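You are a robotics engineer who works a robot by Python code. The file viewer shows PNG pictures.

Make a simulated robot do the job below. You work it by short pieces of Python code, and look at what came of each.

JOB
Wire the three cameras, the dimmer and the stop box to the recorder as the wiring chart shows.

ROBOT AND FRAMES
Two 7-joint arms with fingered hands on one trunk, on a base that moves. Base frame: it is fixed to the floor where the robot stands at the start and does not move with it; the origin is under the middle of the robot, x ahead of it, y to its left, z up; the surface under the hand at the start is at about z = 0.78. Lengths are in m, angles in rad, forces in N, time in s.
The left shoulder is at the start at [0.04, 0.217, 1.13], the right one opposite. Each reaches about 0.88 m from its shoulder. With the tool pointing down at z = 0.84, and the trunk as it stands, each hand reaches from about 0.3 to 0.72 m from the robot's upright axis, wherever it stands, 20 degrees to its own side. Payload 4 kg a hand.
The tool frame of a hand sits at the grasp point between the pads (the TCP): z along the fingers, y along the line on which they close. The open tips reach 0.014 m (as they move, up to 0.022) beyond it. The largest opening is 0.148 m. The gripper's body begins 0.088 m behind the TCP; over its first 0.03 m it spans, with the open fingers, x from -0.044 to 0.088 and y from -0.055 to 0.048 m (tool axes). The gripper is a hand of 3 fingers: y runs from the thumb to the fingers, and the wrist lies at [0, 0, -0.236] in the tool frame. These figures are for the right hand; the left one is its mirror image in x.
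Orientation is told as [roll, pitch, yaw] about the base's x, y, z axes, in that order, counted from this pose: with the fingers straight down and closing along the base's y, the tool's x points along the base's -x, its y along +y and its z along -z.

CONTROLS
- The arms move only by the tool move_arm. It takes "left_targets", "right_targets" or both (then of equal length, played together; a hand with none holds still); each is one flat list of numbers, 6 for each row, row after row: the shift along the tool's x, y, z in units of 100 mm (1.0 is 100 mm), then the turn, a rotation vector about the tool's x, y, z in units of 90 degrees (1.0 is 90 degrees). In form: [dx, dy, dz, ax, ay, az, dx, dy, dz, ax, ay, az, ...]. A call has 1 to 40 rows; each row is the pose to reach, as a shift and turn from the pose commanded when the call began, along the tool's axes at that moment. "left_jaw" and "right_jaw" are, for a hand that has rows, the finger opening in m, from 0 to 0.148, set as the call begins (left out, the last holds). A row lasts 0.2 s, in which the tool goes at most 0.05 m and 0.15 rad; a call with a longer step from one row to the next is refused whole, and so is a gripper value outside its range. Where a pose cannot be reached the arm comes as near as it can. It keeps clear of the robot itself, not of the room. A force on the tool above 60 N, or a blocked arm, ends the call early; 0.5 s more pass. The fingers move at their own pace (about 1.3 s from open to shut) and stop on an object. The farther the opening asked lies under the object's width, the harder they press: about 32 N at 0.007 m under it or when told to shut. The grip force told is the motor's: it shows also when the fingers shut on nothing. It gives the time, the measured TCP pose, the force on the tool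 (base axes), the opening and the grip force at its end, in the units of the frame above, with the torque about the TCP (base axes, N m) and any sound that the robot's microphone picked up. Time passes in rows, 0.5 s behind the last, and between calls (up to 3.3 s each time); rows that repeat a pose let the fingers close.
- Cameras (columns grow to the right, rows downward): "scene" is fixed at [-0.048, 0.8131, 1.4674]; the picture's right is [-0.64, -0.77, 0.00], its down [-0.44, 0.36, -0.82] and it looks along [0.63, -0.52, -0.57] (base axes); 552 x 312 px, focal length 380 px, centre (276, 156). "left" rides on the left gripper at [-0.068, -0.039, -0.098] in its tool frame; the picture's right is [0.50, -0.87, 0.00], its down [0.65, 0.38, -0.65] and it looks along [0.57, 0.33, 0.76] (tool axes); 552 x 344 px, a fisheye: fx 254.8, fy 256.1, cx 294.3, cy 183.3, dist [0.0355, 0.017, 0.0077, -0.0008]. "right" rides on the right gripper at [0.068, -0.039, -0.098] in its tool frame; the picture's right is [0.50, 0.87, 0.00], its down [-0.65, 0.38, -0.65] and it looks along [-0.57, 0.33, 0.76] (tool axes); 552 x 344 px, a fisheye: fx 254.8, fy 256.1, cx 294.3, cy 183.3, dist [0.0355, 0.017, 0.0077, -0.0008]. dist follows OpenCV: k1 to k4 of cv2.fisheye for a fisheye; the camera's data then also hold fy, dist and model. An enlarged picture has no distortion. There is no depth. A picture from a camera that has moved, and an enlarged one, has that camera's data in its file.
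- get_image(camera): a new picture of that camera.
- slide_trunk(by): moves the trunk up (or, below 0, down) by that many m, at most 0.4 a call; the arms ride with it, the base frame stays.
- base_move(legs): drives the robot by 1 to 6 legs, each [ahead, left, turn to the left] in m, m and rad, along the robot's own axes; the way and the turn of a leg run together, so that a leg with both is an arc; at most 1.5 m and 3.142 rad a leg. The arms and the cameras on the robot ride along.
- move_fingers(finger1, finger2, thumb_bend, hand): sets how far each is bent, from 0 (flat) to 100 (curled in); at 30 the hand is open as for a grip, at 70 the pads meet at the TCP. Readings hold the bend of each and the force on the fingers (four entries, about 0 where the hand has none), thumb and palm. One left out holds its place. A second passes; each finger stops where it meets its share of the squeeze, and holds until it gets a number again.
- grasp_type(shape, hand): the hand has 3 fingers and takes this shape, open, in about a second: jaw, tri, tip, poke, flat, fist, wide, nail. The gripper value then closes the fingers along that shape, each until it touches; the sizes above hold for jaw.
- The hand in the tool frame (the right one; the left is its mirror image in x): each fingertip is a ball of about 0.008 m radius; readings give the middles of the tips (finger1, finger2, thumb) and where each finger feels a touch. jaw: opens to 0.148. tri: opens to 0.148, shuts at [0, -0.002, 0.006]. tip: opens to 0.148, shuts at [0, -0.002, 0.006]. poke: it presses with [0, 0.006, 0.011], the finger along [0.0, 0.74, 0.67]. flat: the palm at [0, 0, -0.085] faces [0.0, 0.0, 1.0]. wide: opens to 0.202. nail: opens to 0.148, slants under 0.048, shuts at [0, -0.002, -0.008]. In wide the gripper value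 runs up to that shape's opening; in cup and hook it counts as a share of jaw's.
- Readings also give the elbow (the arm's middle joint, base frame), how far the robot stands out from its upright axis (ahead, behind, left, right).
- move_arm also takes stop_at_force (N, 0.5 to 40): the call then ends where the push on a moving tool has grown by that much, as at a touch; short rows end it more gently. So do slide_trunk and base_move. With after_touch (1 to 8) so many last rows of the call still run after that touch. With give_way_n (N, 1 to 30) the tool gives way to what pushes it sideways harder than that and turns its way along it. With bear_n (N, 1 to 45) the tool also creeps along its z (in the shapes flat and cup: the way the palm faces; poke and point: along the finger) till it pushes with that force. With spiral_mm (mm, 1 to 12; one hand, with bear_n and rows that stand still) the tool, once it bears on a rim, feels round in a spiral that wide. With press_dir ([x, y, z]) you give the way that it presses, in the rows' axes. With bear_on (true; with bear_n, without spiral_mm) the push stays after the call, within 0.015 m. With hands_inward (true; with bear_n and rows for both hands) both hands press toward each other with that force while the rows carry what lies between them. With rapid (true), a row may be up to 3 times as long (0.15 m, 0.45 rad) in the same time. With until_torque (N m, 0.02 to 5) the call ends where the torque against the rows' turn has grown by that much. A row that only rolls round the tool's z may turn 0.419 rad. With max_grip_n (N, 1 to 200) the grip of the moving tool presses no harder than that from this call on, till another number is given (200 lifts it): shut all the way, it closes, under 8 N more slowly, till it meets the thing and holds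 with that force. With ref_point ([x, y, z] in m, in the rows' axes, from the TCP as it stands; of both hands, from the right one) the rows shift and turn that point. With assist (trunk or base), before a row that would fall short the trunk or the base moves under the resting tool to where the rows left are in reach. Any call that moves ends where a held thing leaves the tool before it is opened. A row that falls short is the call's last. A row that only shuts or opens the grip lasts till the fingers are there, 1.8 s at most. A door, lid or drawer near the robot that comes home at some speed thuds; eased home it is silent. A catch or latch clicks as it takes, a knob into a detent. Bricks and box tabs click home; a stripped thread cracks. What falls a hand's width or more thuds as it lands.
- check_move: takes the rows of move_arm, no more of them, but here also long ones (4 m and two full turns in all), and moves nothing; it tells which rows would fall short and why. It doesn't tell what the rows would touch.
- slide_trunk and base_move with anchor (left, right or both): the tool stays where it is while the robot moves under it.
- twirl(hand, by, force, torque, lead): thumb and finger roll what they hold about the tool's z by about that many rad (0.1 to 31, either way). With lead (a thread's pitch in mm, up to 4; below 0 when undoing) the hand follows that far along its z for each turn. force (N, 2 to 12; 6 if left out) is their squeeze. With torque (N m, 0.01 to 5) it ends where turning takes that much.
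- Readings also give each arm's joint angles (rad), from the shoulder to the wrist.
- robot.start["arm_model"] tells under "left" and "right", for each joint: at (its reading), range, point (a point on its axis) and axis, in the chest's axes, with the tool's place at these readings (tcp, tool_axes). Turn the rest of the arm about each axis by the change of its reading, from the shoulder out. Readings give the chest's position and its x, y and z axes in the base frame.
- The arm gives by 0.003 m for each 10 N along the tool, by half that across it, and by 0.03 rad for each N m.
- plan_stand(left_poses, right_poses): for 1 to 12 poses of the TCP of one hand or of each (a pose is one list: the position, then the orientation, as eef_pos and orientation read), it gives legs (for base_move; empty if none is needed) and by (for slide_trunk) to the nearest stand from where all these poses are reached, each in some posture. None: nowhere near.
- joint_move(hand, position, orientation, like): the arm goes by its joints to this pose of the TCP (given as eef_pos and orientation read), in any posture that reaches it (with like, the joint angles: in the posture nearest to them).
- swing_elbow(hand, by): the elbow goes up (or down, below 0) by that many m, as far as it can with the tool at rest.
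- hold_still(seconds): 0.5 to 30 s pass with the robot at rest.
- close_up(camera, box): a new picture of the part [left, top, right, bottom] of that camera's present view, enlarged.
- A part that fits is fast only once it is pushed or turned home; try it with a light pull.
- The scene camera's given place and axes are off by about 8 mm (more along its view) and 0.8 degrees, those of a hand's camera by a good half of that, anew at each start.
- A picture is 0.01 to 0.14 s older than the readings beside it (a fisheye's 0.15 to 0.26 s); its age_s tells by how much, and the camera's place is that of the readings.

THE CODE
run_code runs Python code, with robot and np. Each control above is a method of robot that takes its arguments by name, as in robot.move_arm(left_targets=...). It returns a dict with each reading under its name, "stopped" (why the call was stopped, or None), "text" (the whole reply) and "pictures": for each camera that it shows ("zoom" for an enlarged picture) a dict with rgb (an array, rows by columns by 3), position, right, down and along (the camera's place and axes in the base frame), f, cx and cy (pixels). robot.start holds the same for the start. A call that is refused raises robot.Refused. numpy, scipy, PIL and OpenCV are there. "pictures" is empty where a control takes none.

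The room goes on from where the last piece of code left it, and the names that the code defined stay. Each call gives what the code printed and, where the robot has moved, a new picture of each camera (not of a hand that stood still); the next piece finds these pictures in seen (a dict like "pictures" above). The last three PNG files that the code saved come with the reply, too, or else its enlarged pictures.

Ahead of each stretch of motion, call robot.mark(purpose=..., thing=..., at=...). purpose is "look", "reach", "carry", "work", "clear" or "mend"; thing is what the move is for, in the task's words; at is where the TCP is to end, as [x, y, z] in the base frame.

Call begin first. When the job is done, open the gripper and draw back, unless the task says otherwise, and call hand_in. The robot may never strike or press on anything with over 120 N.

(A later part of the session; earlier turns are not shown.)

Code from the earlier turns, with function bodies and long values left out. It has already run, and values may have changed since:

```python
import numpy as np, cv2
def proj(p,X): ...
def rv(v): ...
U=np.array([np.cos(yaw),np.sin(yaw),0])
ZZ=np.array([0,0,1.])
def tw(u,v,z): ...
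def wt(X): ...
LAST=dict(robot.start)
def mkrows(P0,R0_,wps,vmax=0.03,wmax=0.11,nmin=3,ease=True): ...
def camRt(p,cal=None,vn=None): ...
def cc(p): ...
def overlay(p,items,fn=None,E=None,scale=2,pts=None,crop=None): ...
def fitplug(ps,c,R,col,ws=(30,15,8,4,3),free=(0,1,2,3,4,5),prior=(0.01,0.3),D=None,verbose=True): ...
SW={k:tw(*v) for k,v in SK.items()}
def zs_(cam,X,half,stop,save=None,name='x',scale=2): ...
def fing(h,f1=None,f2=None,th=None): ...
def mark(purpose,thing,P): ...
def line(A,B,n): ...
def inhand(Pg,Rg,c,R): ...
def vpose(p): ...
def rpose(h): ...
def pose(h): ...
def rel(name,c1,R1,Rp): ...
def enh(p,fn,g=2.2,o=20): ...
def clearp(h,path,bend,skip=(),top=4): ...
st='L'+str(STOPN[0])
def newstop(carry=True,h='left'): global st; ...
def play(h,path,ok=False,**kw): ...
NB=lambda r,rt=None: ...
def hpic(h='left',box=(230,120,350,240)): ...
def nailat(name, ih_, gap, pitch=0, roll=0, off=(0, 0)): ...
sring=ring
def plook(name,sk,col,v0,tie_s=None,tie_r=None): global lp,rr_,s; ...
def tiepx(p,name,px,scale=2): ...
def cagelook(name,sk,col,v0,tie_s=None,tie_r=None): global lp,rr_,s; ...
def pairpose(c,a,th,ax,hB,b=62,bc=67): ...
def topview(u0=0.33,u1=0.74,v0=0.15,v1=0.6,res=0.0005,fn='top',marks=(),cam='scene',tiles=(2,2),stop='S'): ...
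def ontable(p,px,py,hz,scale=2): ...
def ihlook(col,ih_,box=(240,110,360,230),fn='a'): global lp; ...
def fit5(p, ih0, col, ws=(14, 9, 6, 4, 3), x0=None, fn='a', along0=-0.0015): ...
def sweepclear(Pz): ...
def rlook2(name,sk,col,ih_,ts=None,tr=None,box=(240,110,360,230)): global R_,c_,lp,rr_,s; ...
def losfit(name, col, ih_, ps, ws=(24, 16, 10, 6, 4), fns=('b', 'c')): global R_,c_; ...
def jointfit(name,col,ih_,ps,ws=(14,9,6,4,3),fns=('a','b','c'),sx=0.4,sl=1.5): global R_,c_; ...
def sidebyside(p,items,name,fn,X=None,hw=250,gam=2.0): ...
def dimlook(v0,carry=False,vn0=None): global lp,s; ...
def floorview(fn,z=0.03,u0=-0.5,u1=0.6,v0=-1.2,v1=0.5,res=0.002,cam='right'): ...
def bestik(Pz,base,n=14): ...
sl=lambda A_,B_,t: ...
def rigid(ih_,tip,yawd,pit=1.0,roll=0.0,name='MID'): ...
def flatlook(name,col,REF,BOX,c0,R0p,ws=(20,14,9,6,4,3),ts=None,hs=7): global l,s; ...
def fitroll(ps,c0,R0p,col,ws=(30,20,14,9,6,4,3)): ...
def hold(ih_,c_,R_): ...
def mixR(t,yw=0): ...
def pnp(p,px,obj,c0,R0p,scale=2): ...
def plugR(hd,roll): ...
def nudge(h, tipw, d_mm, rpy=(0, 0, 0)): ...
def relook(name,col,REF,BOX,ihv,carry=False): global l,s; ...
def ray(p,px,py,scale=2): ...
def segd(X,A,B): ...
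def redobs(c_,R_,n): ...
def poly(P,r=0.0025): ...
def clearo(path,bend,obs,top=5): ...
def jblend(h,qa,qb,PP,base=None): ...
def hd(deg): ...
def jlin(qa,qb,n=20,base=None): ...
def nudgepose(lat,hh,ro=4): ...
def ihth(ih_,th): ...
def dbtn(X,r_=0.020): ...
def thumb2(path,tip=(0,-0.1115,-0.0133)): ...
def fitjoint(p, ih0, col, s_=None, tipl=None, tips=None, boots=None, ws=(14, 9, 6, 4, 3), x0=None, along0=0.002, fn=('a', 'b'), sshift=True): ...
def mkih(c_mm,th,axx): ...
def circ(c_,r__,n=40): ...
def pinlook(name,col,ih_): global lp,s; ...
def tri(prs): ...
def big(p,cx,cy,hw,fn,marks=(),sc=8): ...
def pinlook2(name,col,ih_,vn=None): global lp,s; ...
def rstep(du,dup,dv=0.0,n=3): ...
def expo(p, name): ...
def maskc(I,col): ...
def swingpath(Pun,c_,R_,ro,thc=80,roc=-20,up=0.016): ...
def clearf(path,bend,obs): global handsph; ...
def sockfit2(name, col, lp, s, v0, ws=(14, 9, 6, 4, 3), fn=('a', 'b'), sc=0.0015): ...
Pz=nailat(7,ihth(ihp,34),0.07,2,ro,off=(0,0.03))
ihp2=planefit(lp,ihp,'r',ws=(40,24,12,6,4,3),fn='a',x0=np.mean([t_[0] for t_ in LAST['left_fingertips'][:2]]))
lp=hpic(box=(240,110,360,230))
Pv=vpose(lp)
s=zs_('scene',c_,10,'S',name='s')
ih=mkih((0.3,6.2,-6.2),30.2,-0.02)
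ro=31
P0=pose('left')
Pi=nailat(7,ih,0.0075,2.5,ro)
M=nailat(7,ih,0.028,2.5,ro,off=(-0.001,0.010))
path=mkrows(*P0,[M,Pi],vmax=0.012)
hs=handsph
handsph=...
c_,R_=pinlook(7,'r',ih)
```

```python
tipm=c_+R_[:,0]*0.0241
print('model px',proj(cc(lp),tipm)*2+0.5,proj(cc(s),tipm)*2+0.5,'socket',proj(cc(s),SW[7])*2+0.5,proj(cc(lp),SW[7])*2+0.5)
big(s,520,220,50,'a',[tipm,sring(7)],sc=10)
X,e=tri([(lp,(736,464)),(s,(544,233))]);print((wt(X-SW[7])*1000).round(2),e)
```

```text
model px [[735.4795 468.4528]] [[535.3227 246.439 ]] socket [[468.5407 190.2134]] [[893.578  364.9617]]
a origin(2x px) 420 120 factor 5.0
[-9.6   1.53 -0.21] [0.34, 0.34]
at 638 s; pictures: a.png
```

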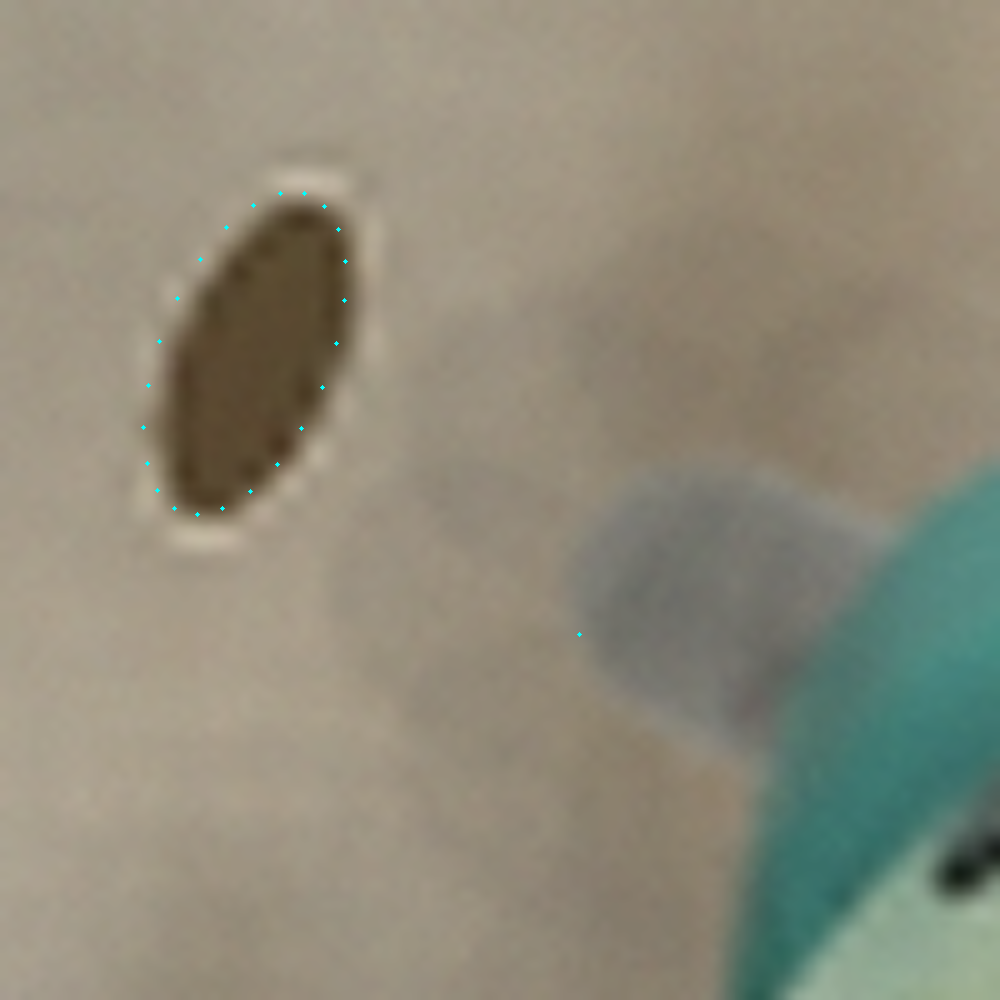

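```python
X,e=tri([(lp,(733.5,464.5)),(s,(537.7,229))]);off=wt(X-SW[7]);print((off*1000).round(2),e)
upv=rv(U*np.radians(ro))@ZZ
P0=pose('left');A=(P0[0]+tw(-off[0]-0.0042,-off[1],-off[2]),P0[1]);Bp=(A[0]+U*0.0062,A[1]);rp0=rpose('left')
mark('work','red plug',Bp[0])
r=play('left',line(P0,A,2)+[A]+line(A,Bp,4)+[Bp]*2);print('moved',wt(rpose('left')[0]-rp0[0])*1000,LAST['left_touch'])
def pinlook3(name,col,ih_):
    global lp,s
    newstop(True,'left')
    lp=hpic(box=(250,115,360,225));s=zs_('scene',SW[name]-U*0.016,7,'S',name='s');Pv=vpose(lp)
    c_,R_,Es=fitplug([lp],Pv[0]+Pv[1]@ih_[0],Pv[1]@ih_[1],col,ws=(20,14,9,6,5),prior=(0.001,0.03),free=(0,1,2,4,5));i2=inhand(*Pv,c_,R_);ax=i2[1][:,0]
    rel(name,c_,R_,R_);print('  axis',wt(R_[:,0]),'in hand',(i2[0]*1000).round(1),'theta %.1f'%np.degrees(np.arctan2(ax[2],-ax[1])))
    overlay(enh(lp,None,1.2,5),[(c_,R_,col)],'a',pts=[sring(name)]);overlay(enh(s,None,1.2,5),[(c_,R_,col)],'b',pts=[sring(name)]);return i2
ih=pinlook3(7,'r',ih)
```

```text
[-9.49  1.79  0.22] [0.03, 0.03]
t 639.5 stopped None | uvz [0.7064 0.0086 0.8306] F(uvz) [-2.4  0.3 -0.9] T [ 0.01 -0.   -0.02] w 0.1013 gf 11.5
   q [1.138, 1.014, -1.299, 1.532, 1.087, -1.665, -1.944] elb [0.355 0.071 1.041] bend [73.0, 73.0, 8.0] ff [11.8, 12.4, 0.0, 0.1, 0.1, 0.0] tips [[-0.0111, 0.0042, -0.0097], [0.0119, 0.0034, -0.0095], [-0.0002, -0.1115, -0.0137]]
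   > left joints allow a turn about the tool's z of: [1.047, -6.283]
   err mm(uvz) [-1.5  0.7 -1. ] deg [ 0. -0.  0.] rows 9
moved [10.0275 -1.067  -1.2   ] [[-0.0056, 0.0044, -0.0075], [0.0057, 0.0049, -0.006], None]
  fit n [166] med px 0.39 sd(mm,deg) [0.05 0.3  0.2  0.52 0.82]
tip - socket (u,v,z) mm [ 1.01  0.5  -1.28]  roll/pitch/yaw deg [0. 0. 0.]
  axis [0.999  0.0006 0.0437] in hand [-0.   6.1 -6.5] theta 29.9
at 640 s; pictures: scene, left, a.png, b.png
```

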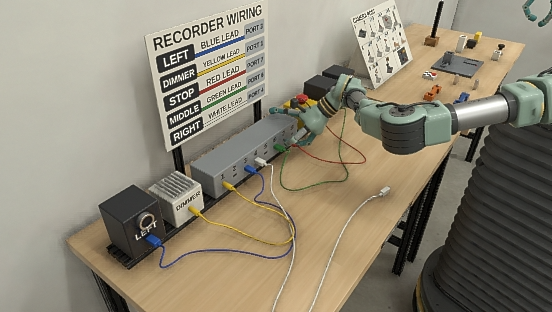

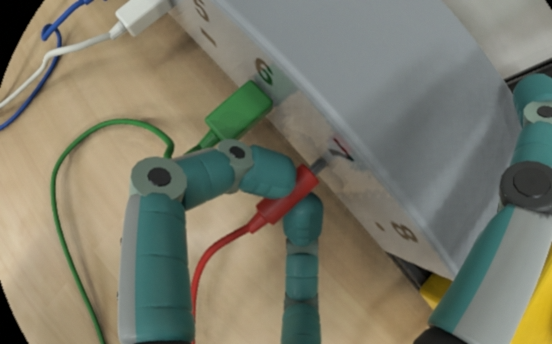

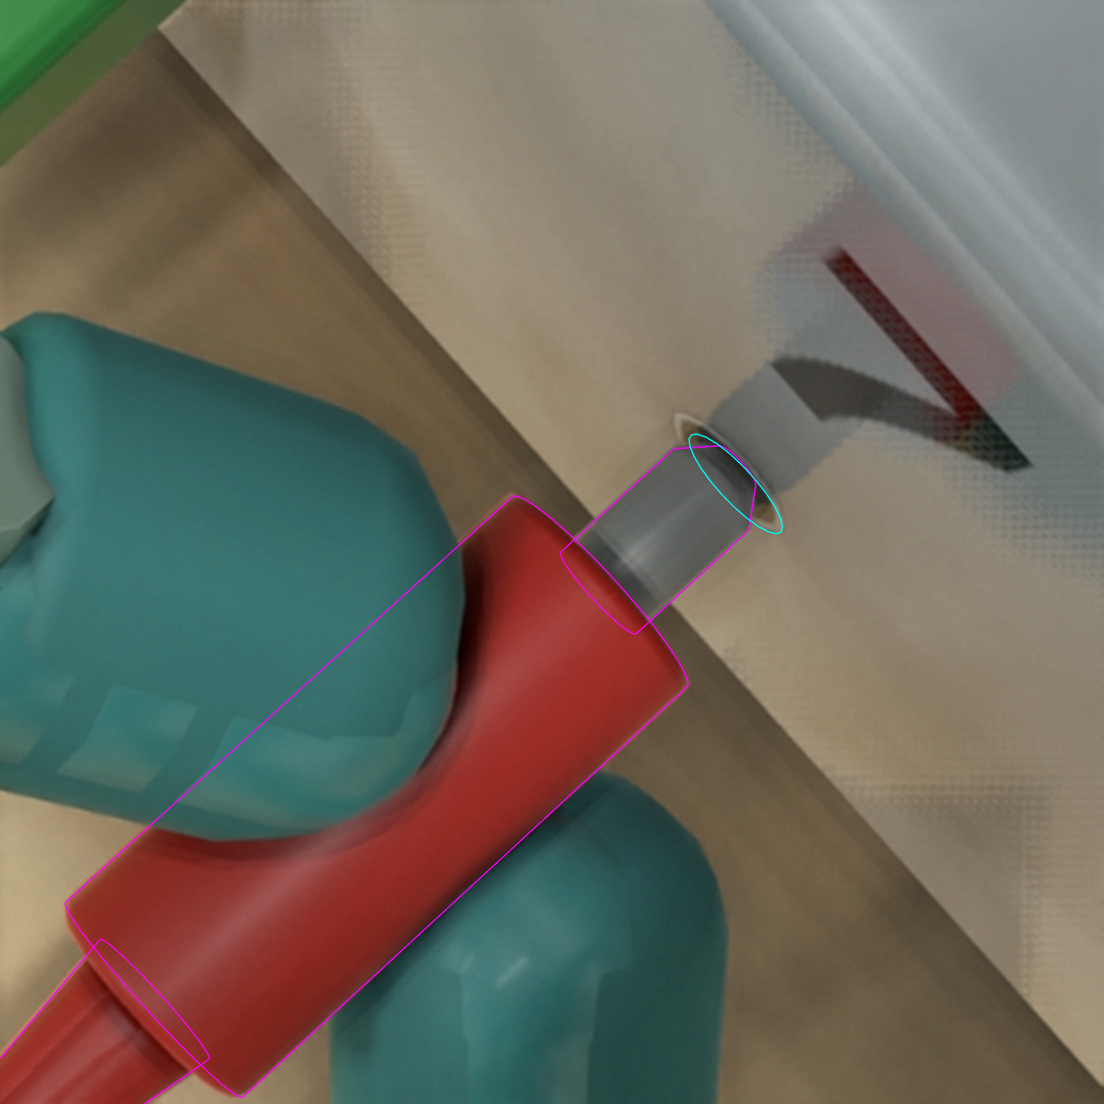

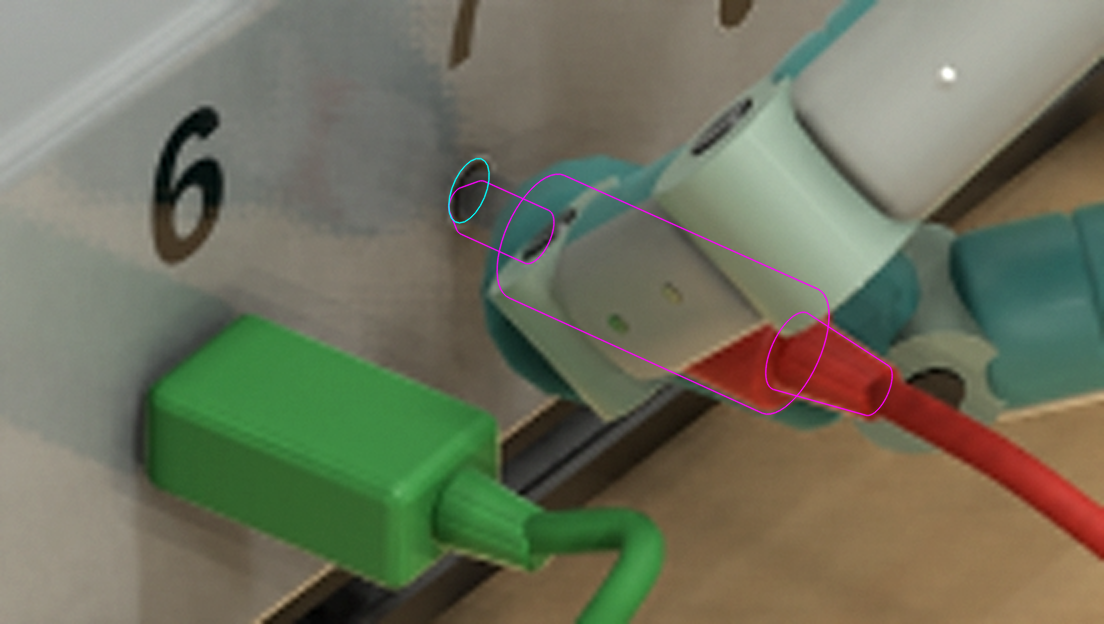

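```python
rstep(7.0,2.2,n=5)
ih=pinlook3(7,'r',ih)
```

```text
t 641.0 stopped None | uvz [0.711  0.0081 0.8317] F(uvz) [-7.5  0.5 -0.6] T [0.   0.   0.03] w 0.1043 gf 12.9
   q [1.145, 0.998, -1.297, 1.504, 1.087, -1.66, -1.96] elb [0.36  0.066 1.041] bend [73.0, 73.0, 8.0] ff [13.4, 13.4, 0.1, 0.0, 0.0, 0.1] tips [[-0.0112, 0.0064, -0.0105], [0.0117, 0.0063, -0.0085], [-0.0002, -0.1115, -0.0137]]
   > left joints allow a turn about the tool's z of: [1.047, -6.283]
   err mm(uvz) [-2.4  0.6 -0.8] deg [-0.17  0.06  0.2 ] rows 6
moved [ 4.6131 -0.4889  1.1   ] [[-0.0057, 0.0076, -0.006], [0.0068, 0.0071, -0.0061], None]
  fit n [95] med px 0.62 sd(mm,deg) [0.16 0.65 0.44 1.1  1.78]
tip - socket (u,v,z) mm [ 7.76  0.91 -2.18]  roll/pitch/yaw deg [0. 0. 0.]
  axis [0.9966 0.04   0.0723] in hand [ 0.9  5.9 -4.1] theta 29.7
at 641 s; pictures: scene, left, a.png, b.png
```

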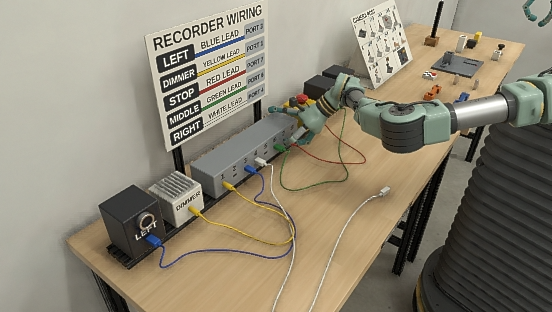

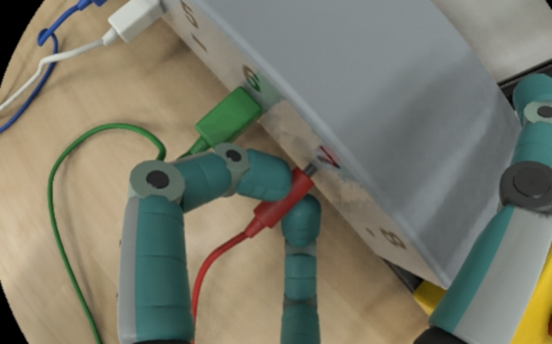

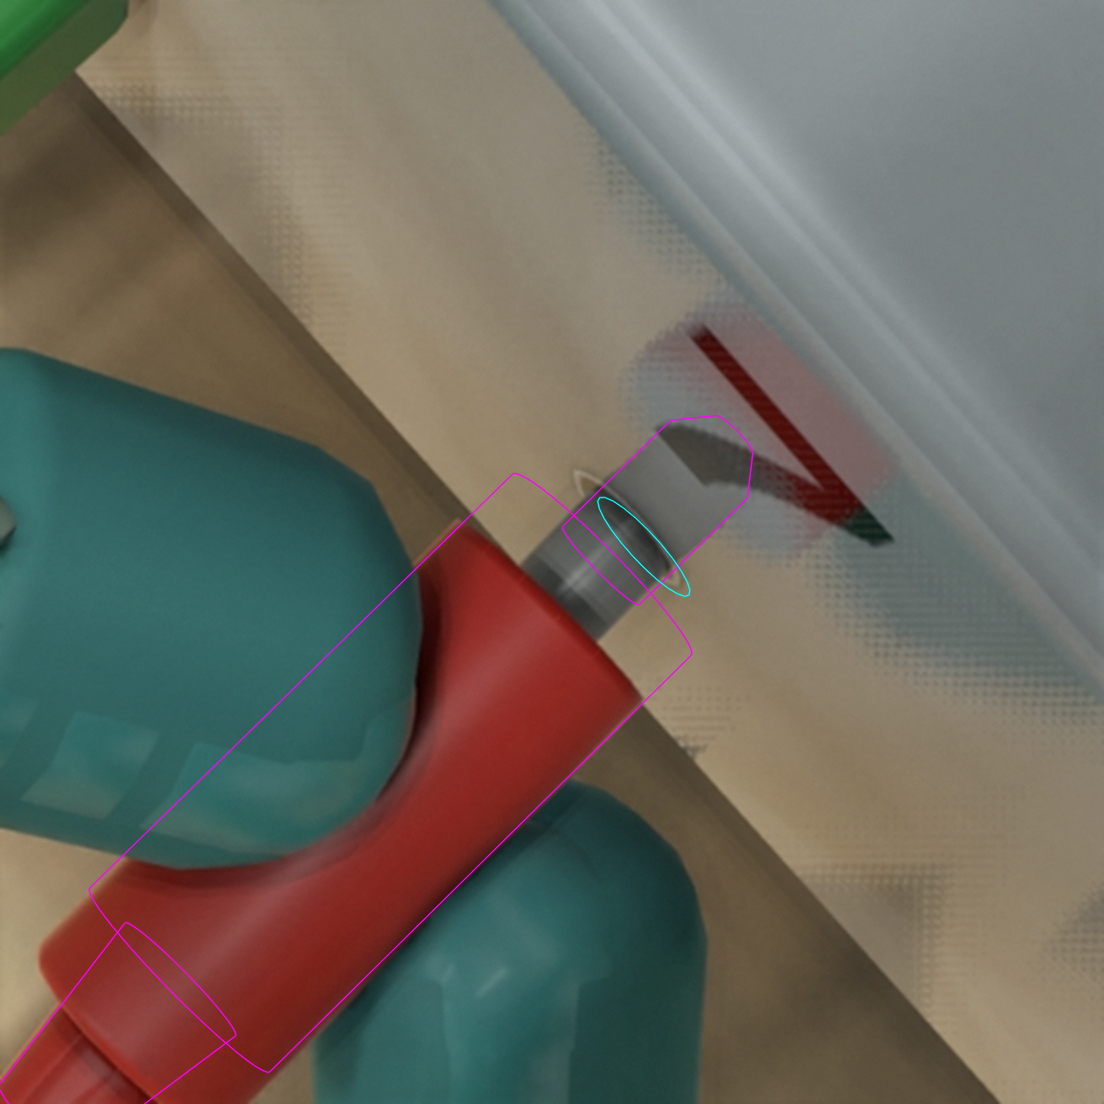

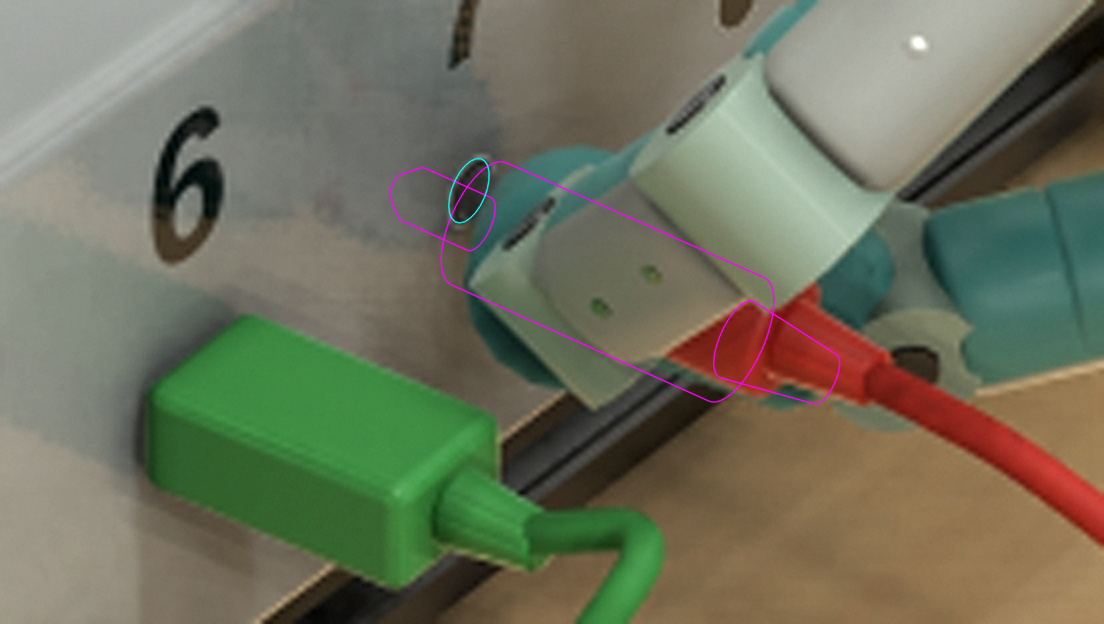

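```python
rstep(3.5,1.3)
ih=(ih[0]-ih[1][:,0]*0.005,ih[1]);ih=pinlook3(7,'r',ih)
```

```text
t 641.9 stopped None | uvz [0.7129 0.0056 0.8332] F(uvz) [-11.6   0.6  -1.3] T [ 0.01 -0.02  0.  ] w 0.1061 gf 13.6
   q [1.148, 0.991, -1.295, 1.491, 1.089, -1.66, -1.969] elb [0.362 0.063 1.042] bend [73.0, 72.0, 8.0] ff [14.4, 13.4, 0.1, 0.0, 0.0, 0.0] tips [[-0.0097, 0.0085, -0.01], [0.0113, 0.0073, -0.0092], [-0.0002, -0.1115, -0.0137]]
   > left joints allow a turn about the tool's z of: [1.047, -6.283]
   err mm(uvz) [-1.5 -1.9  0.4] deg [-0.09  0.07 -0.1 ] rows 4
moved [ 1.9649 -2.5277  1.5   ] [[-0.0051, 0.0101, -0.0061], [0.0074, 0.0079, -0.0048], None]
  fit n [134] med px 0.97 sd(mm,deg) [0.06 0.32 0.22 0.48 0.74]
tip - socket (u,v,z) mm [ 4.28 -0.77 -1.48]  roll/pitch/yaw deg [0. 0. 0.]
  axis [0.995  0.0526 0.0845] in hand [ 1.  10.5 -6.3] theta 29.4
at 642 s; pictures: scene, a.png, b.png
```

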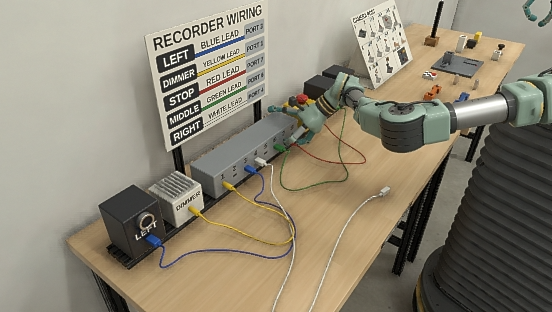

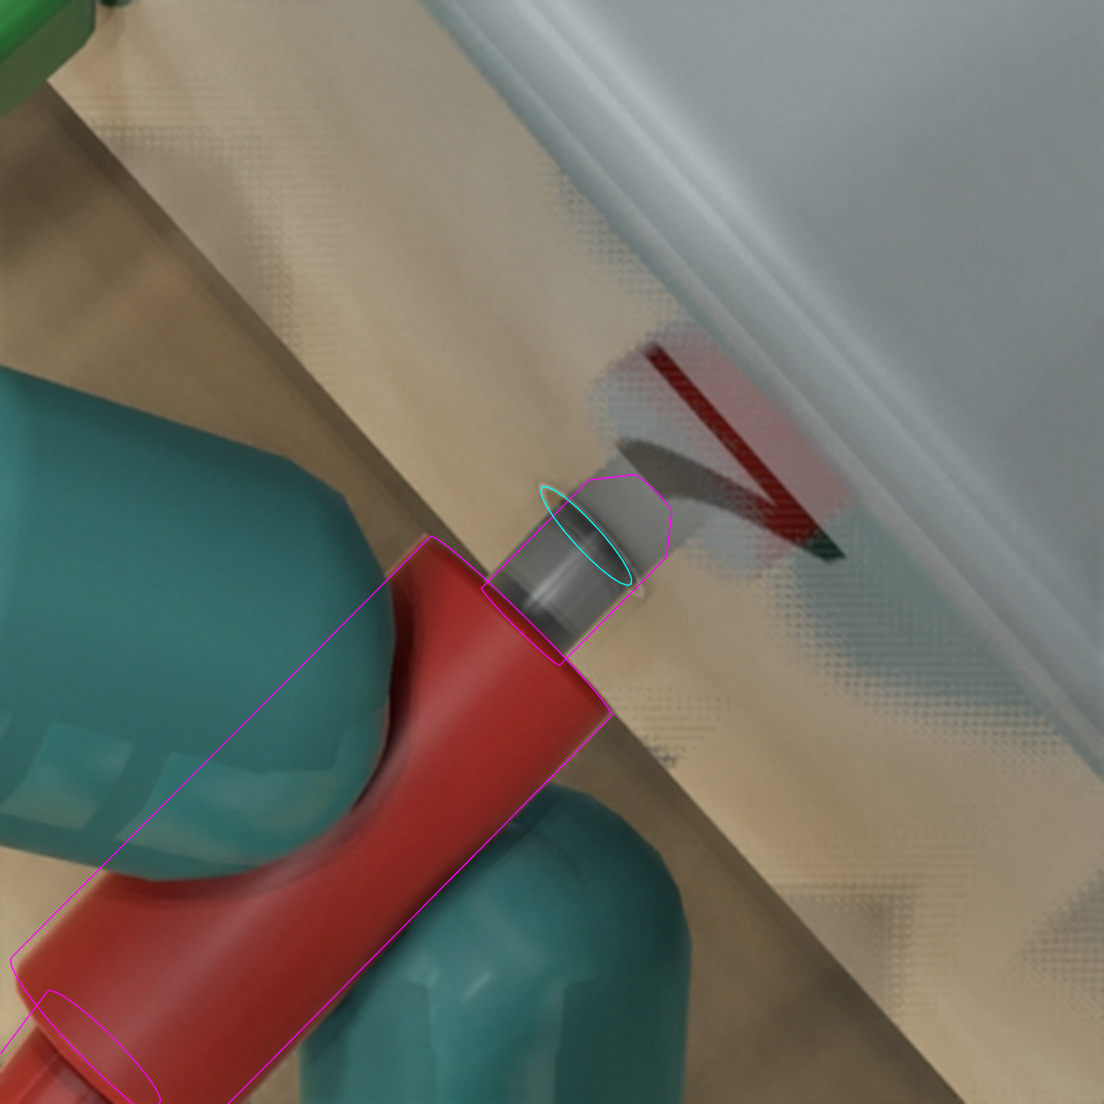

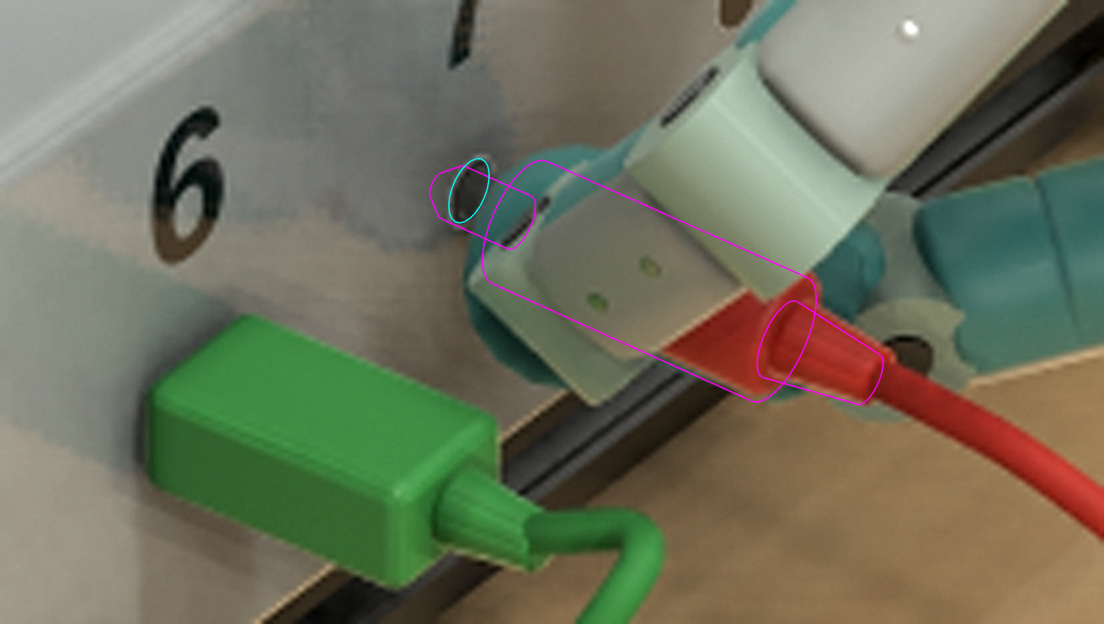

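```python
P0=pose('left');Bp=(P0[0]+tw(0.0012,0.0011,0.0020),P0[1])
mark('work','red plug',Bp[0])
r=play('left',line(P0,Bp,2)+[Bp]);print(LAST['left_touch'])
ih=pinlook3(7,'r',ih)
```

```text
t 642.6 stopped None | uvz [0.714  0.0057 0.8326] F(uvz) [-11.6   0.6  -1.5] T [0.02 0.01 0.02] w 0.1068 gf 13.2
   q [1.15, 0.99, -1.295, 1.487, 1.091, -1.656, -1.974] elb [0.362 0.063 1.042] bend [73.0, 72.0, 8.0] ff [14.1, 13.7, 0.1, 0.0, 0.0, 0.1] tips [[-0.01, 0.0107, -0.0098], [0.0134, 0.0072, -0.0087], [-0.0002, -0.1115, -0.0137]]
   > left joints allow a turn about the tool's z of: [1.047, -6.283]
   err mm(uvz) [-0.1 -0.9 -2.6] deg [-0.06 -0.    0.  ] rows 3
[[-0.0043, 0.0103, -0.0061], [0.007, 0.0087, -0.0047], None]
  fit n [121] med px 0.90 sd(mm,deg) [0.19 1.99 1.54 1.04 0.92]
tip - socket (u,v,z) mm [ 4.96 -1.49 -3.34]  roll/pitch/yaw deg [0. 0. 0.]
  axis [0.9938 0.0622 0.0926] in hand [ 2.3 12.3 -5.8] theta 29.2
at 643 s; pictures: scene, a.png, b.png
```

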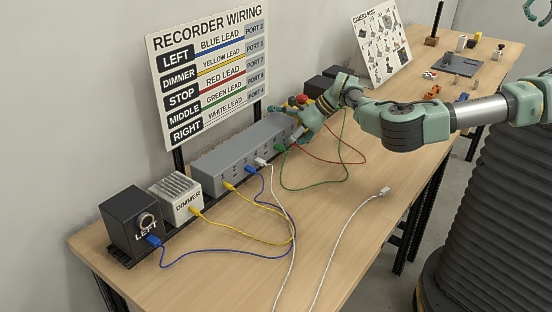

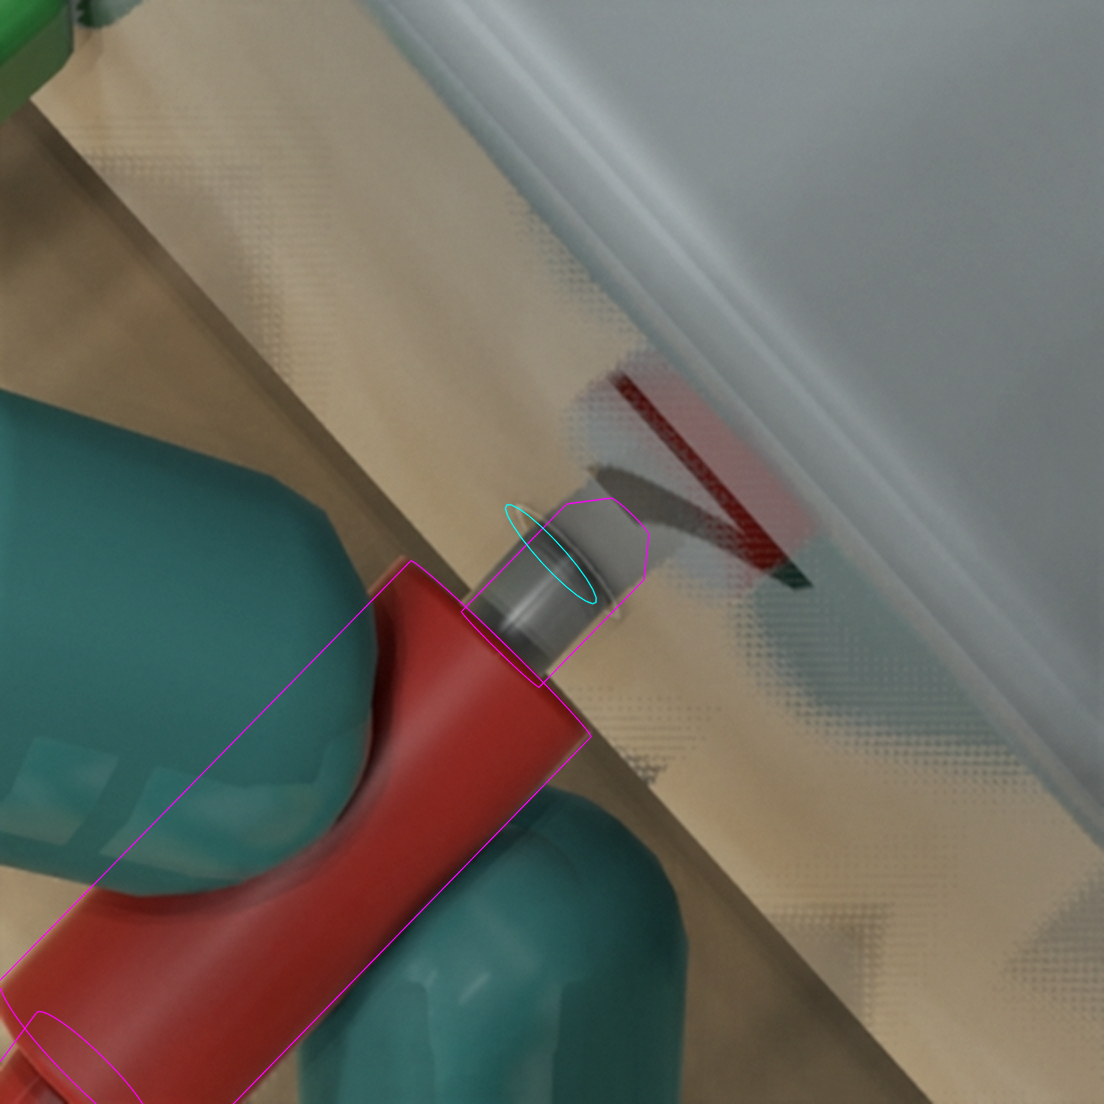

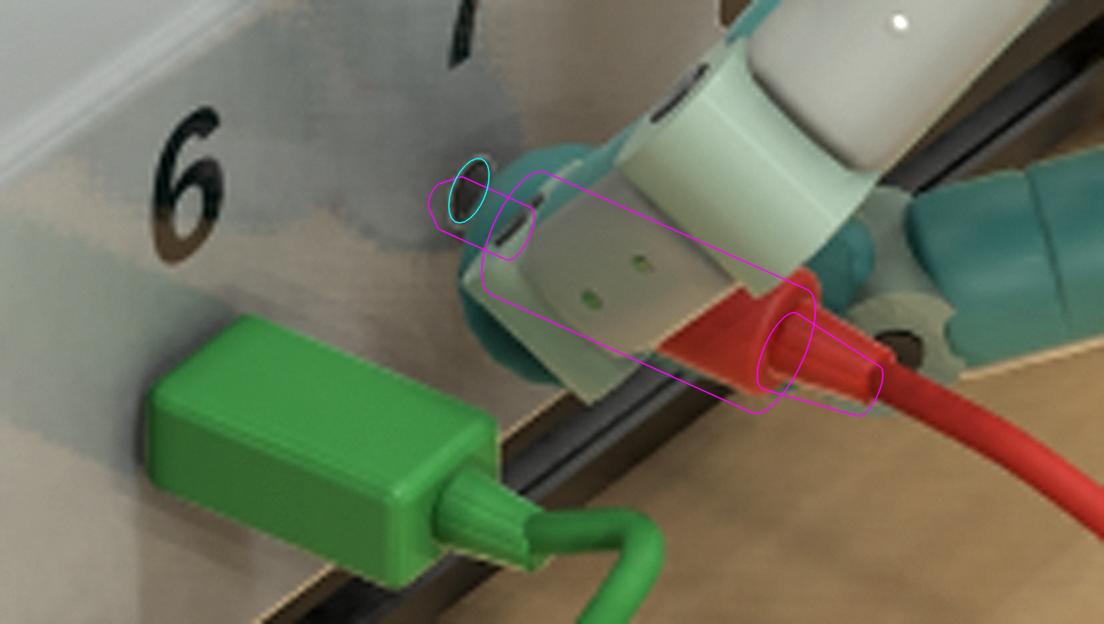

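```python
newstop(False,'left');lp=zs_('left',SW[7]-U*0.02,55,st,name='l');s=zs_('scene',SW[7]-U*0.02,7,'S',name='s')
c_,R_,v_=sockfit2(7,'r',lp,s,(4.2,4,3),ws=(30,20,14,9,6,4,3))
print('boot end px straight',proj(cc(s),SW[7]-U*(0.0487-0.0042))*2,'fit',proj(cc(s),c_-R_[:,0]*0.0246)*2)
```

```text
depth 3.0 pitch 3.3 yaw 3.3 mouth v 0.02 z -1.27 cam shift [-2.1  1.6  1.4] n [196, 46] med 1.86
  rear face in tool [  2.7  24.4 -14.7] boot 6 mm behind [  3.2  29.6 -17.7]
boot end px straight [[816.2908 332.387 ]] fit [[840.0132 358.6009]]
at 643 s; pictures: a.png, b.png
```

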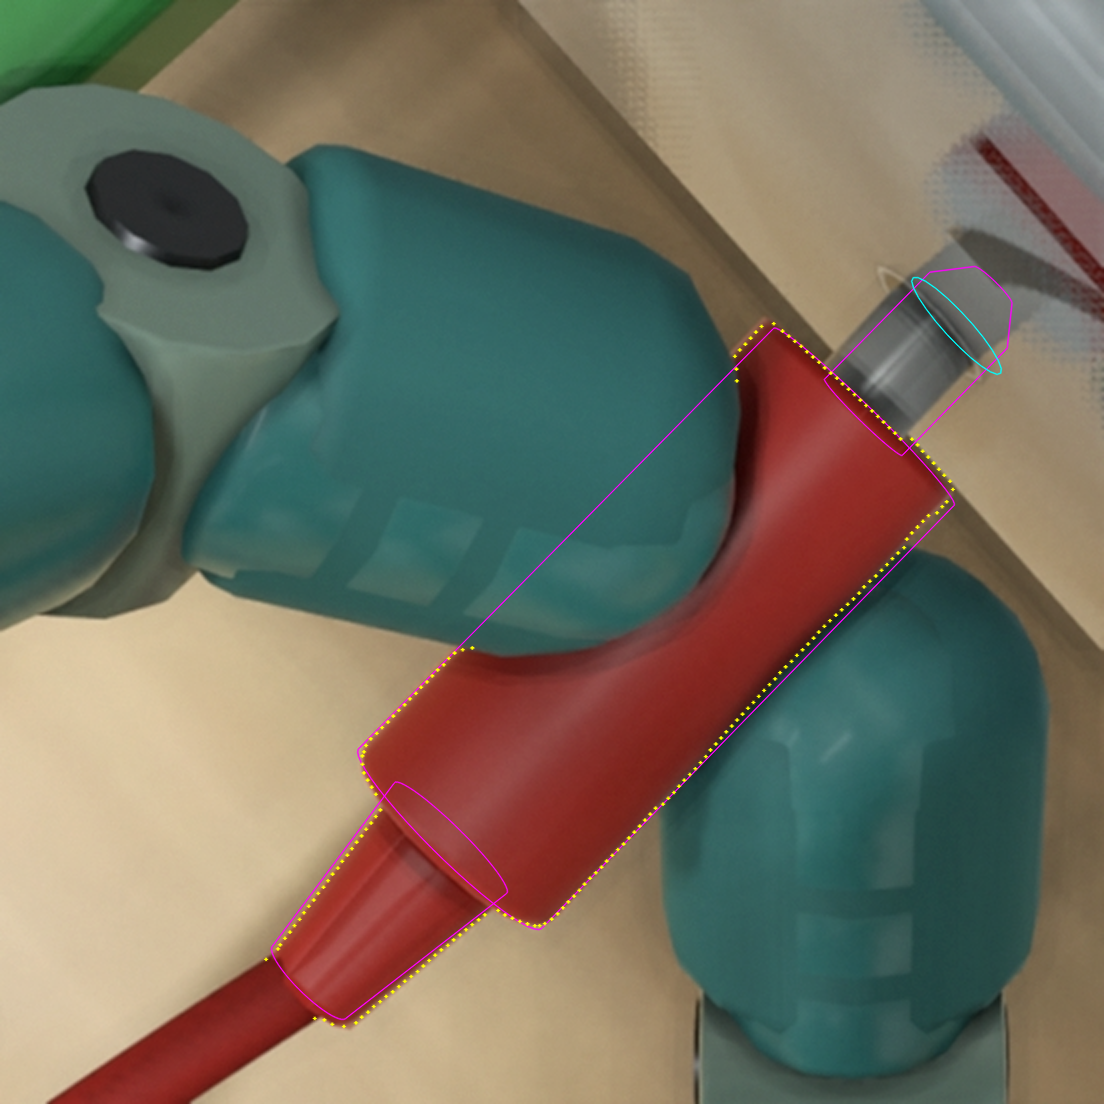

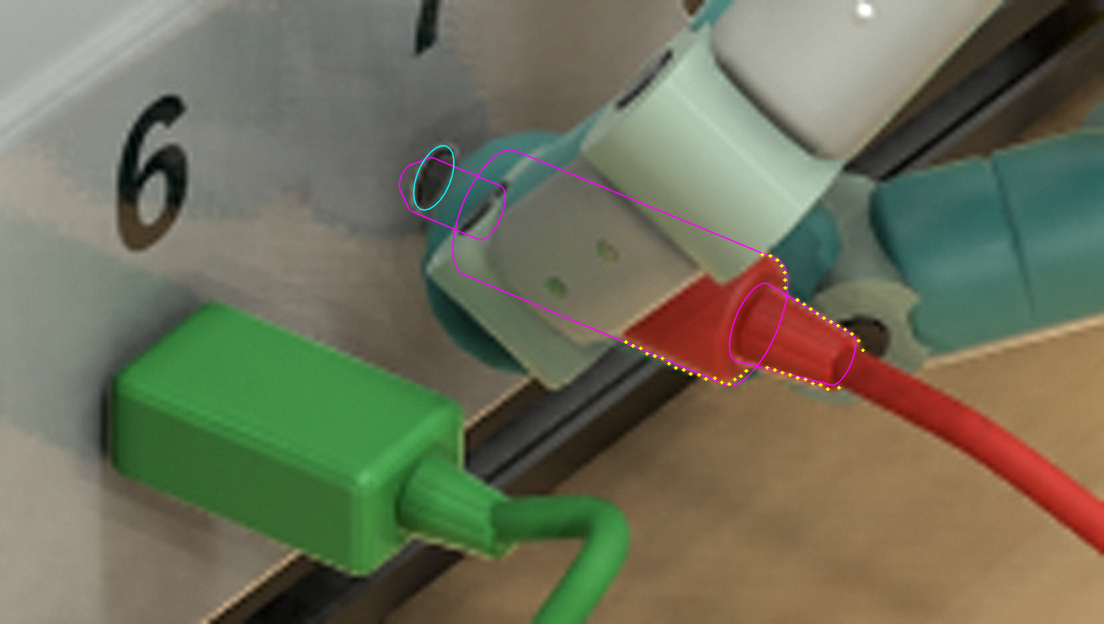

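```python
P0=pose('left');rows=[(-2,0.7,1.0),(-2.5,1.4,1.9),(-2.5,1.4,1.9),(-1,1.5,2.1),(0.7,1.7,2.5),(0.7,1.7,2.5)]
path=[(P0[0]+tw(*np.array(x_)*1e-3),P0[1]) for x_ in rows]
mark('work','red plug',path[-1][0])
r=play('left',path);print(LAST['left_touch'])
newstop(False,'left');lp=zs_('left',SW[7]-U*0.02,55,st,name='l');s=zs_('scene',SW[7]-U*0.02,7,'S',name='s')
c_,R_,v_=sockfit2(7,'r',lp,s,(4.6,2,1),ws=(30,20,14,9,6,4,3),sc=0.003)
```

```text
t 644.1 stopped None | uvz [0.714  0.0085 0.8367] F(uvz) [-9.7 -0.2 -2.4] T [0.01 0.03 0.  ] w 0.105 gf 13.2
   q [1.155, 0.995, -1.292, 1.489, 1.096, -1.66, -1.981] elb [0.359 0.066 1.043] bend [73.0, 72.0, 8.0] ff [12.3, 14.4, 0.0, 0.1, 0.0, 0.1] tips [[-0.0109, 0.0084, -0.0104], [0.0132, 0.0075, -0.0089], [-0.0002, -0.1115, -0.0137]]
   > left joints allow a turn about the tool's z of: [1.047, -6.283]
   err mm(uvz) [-0.8  1.1  1.6] deg [-0. -0. -0.] rows 6
[[-0.0052, 0.0098, -0.005], [0.0076, 0.009, -0.0048], None]
  depth 4.3 pitch -4.1 yaw -0.7 mouth v 0.06 z -0.17 cam shift [ 0.5  0.6 -1.7] n [204, 46] med 0.60
  rear face in tool [ -1.2  22.9 -17.5] boot 6 mm behind [ -1.4  27.8 -21. ]
at 644 s; pictures: scene, left, a.png, b.png
```

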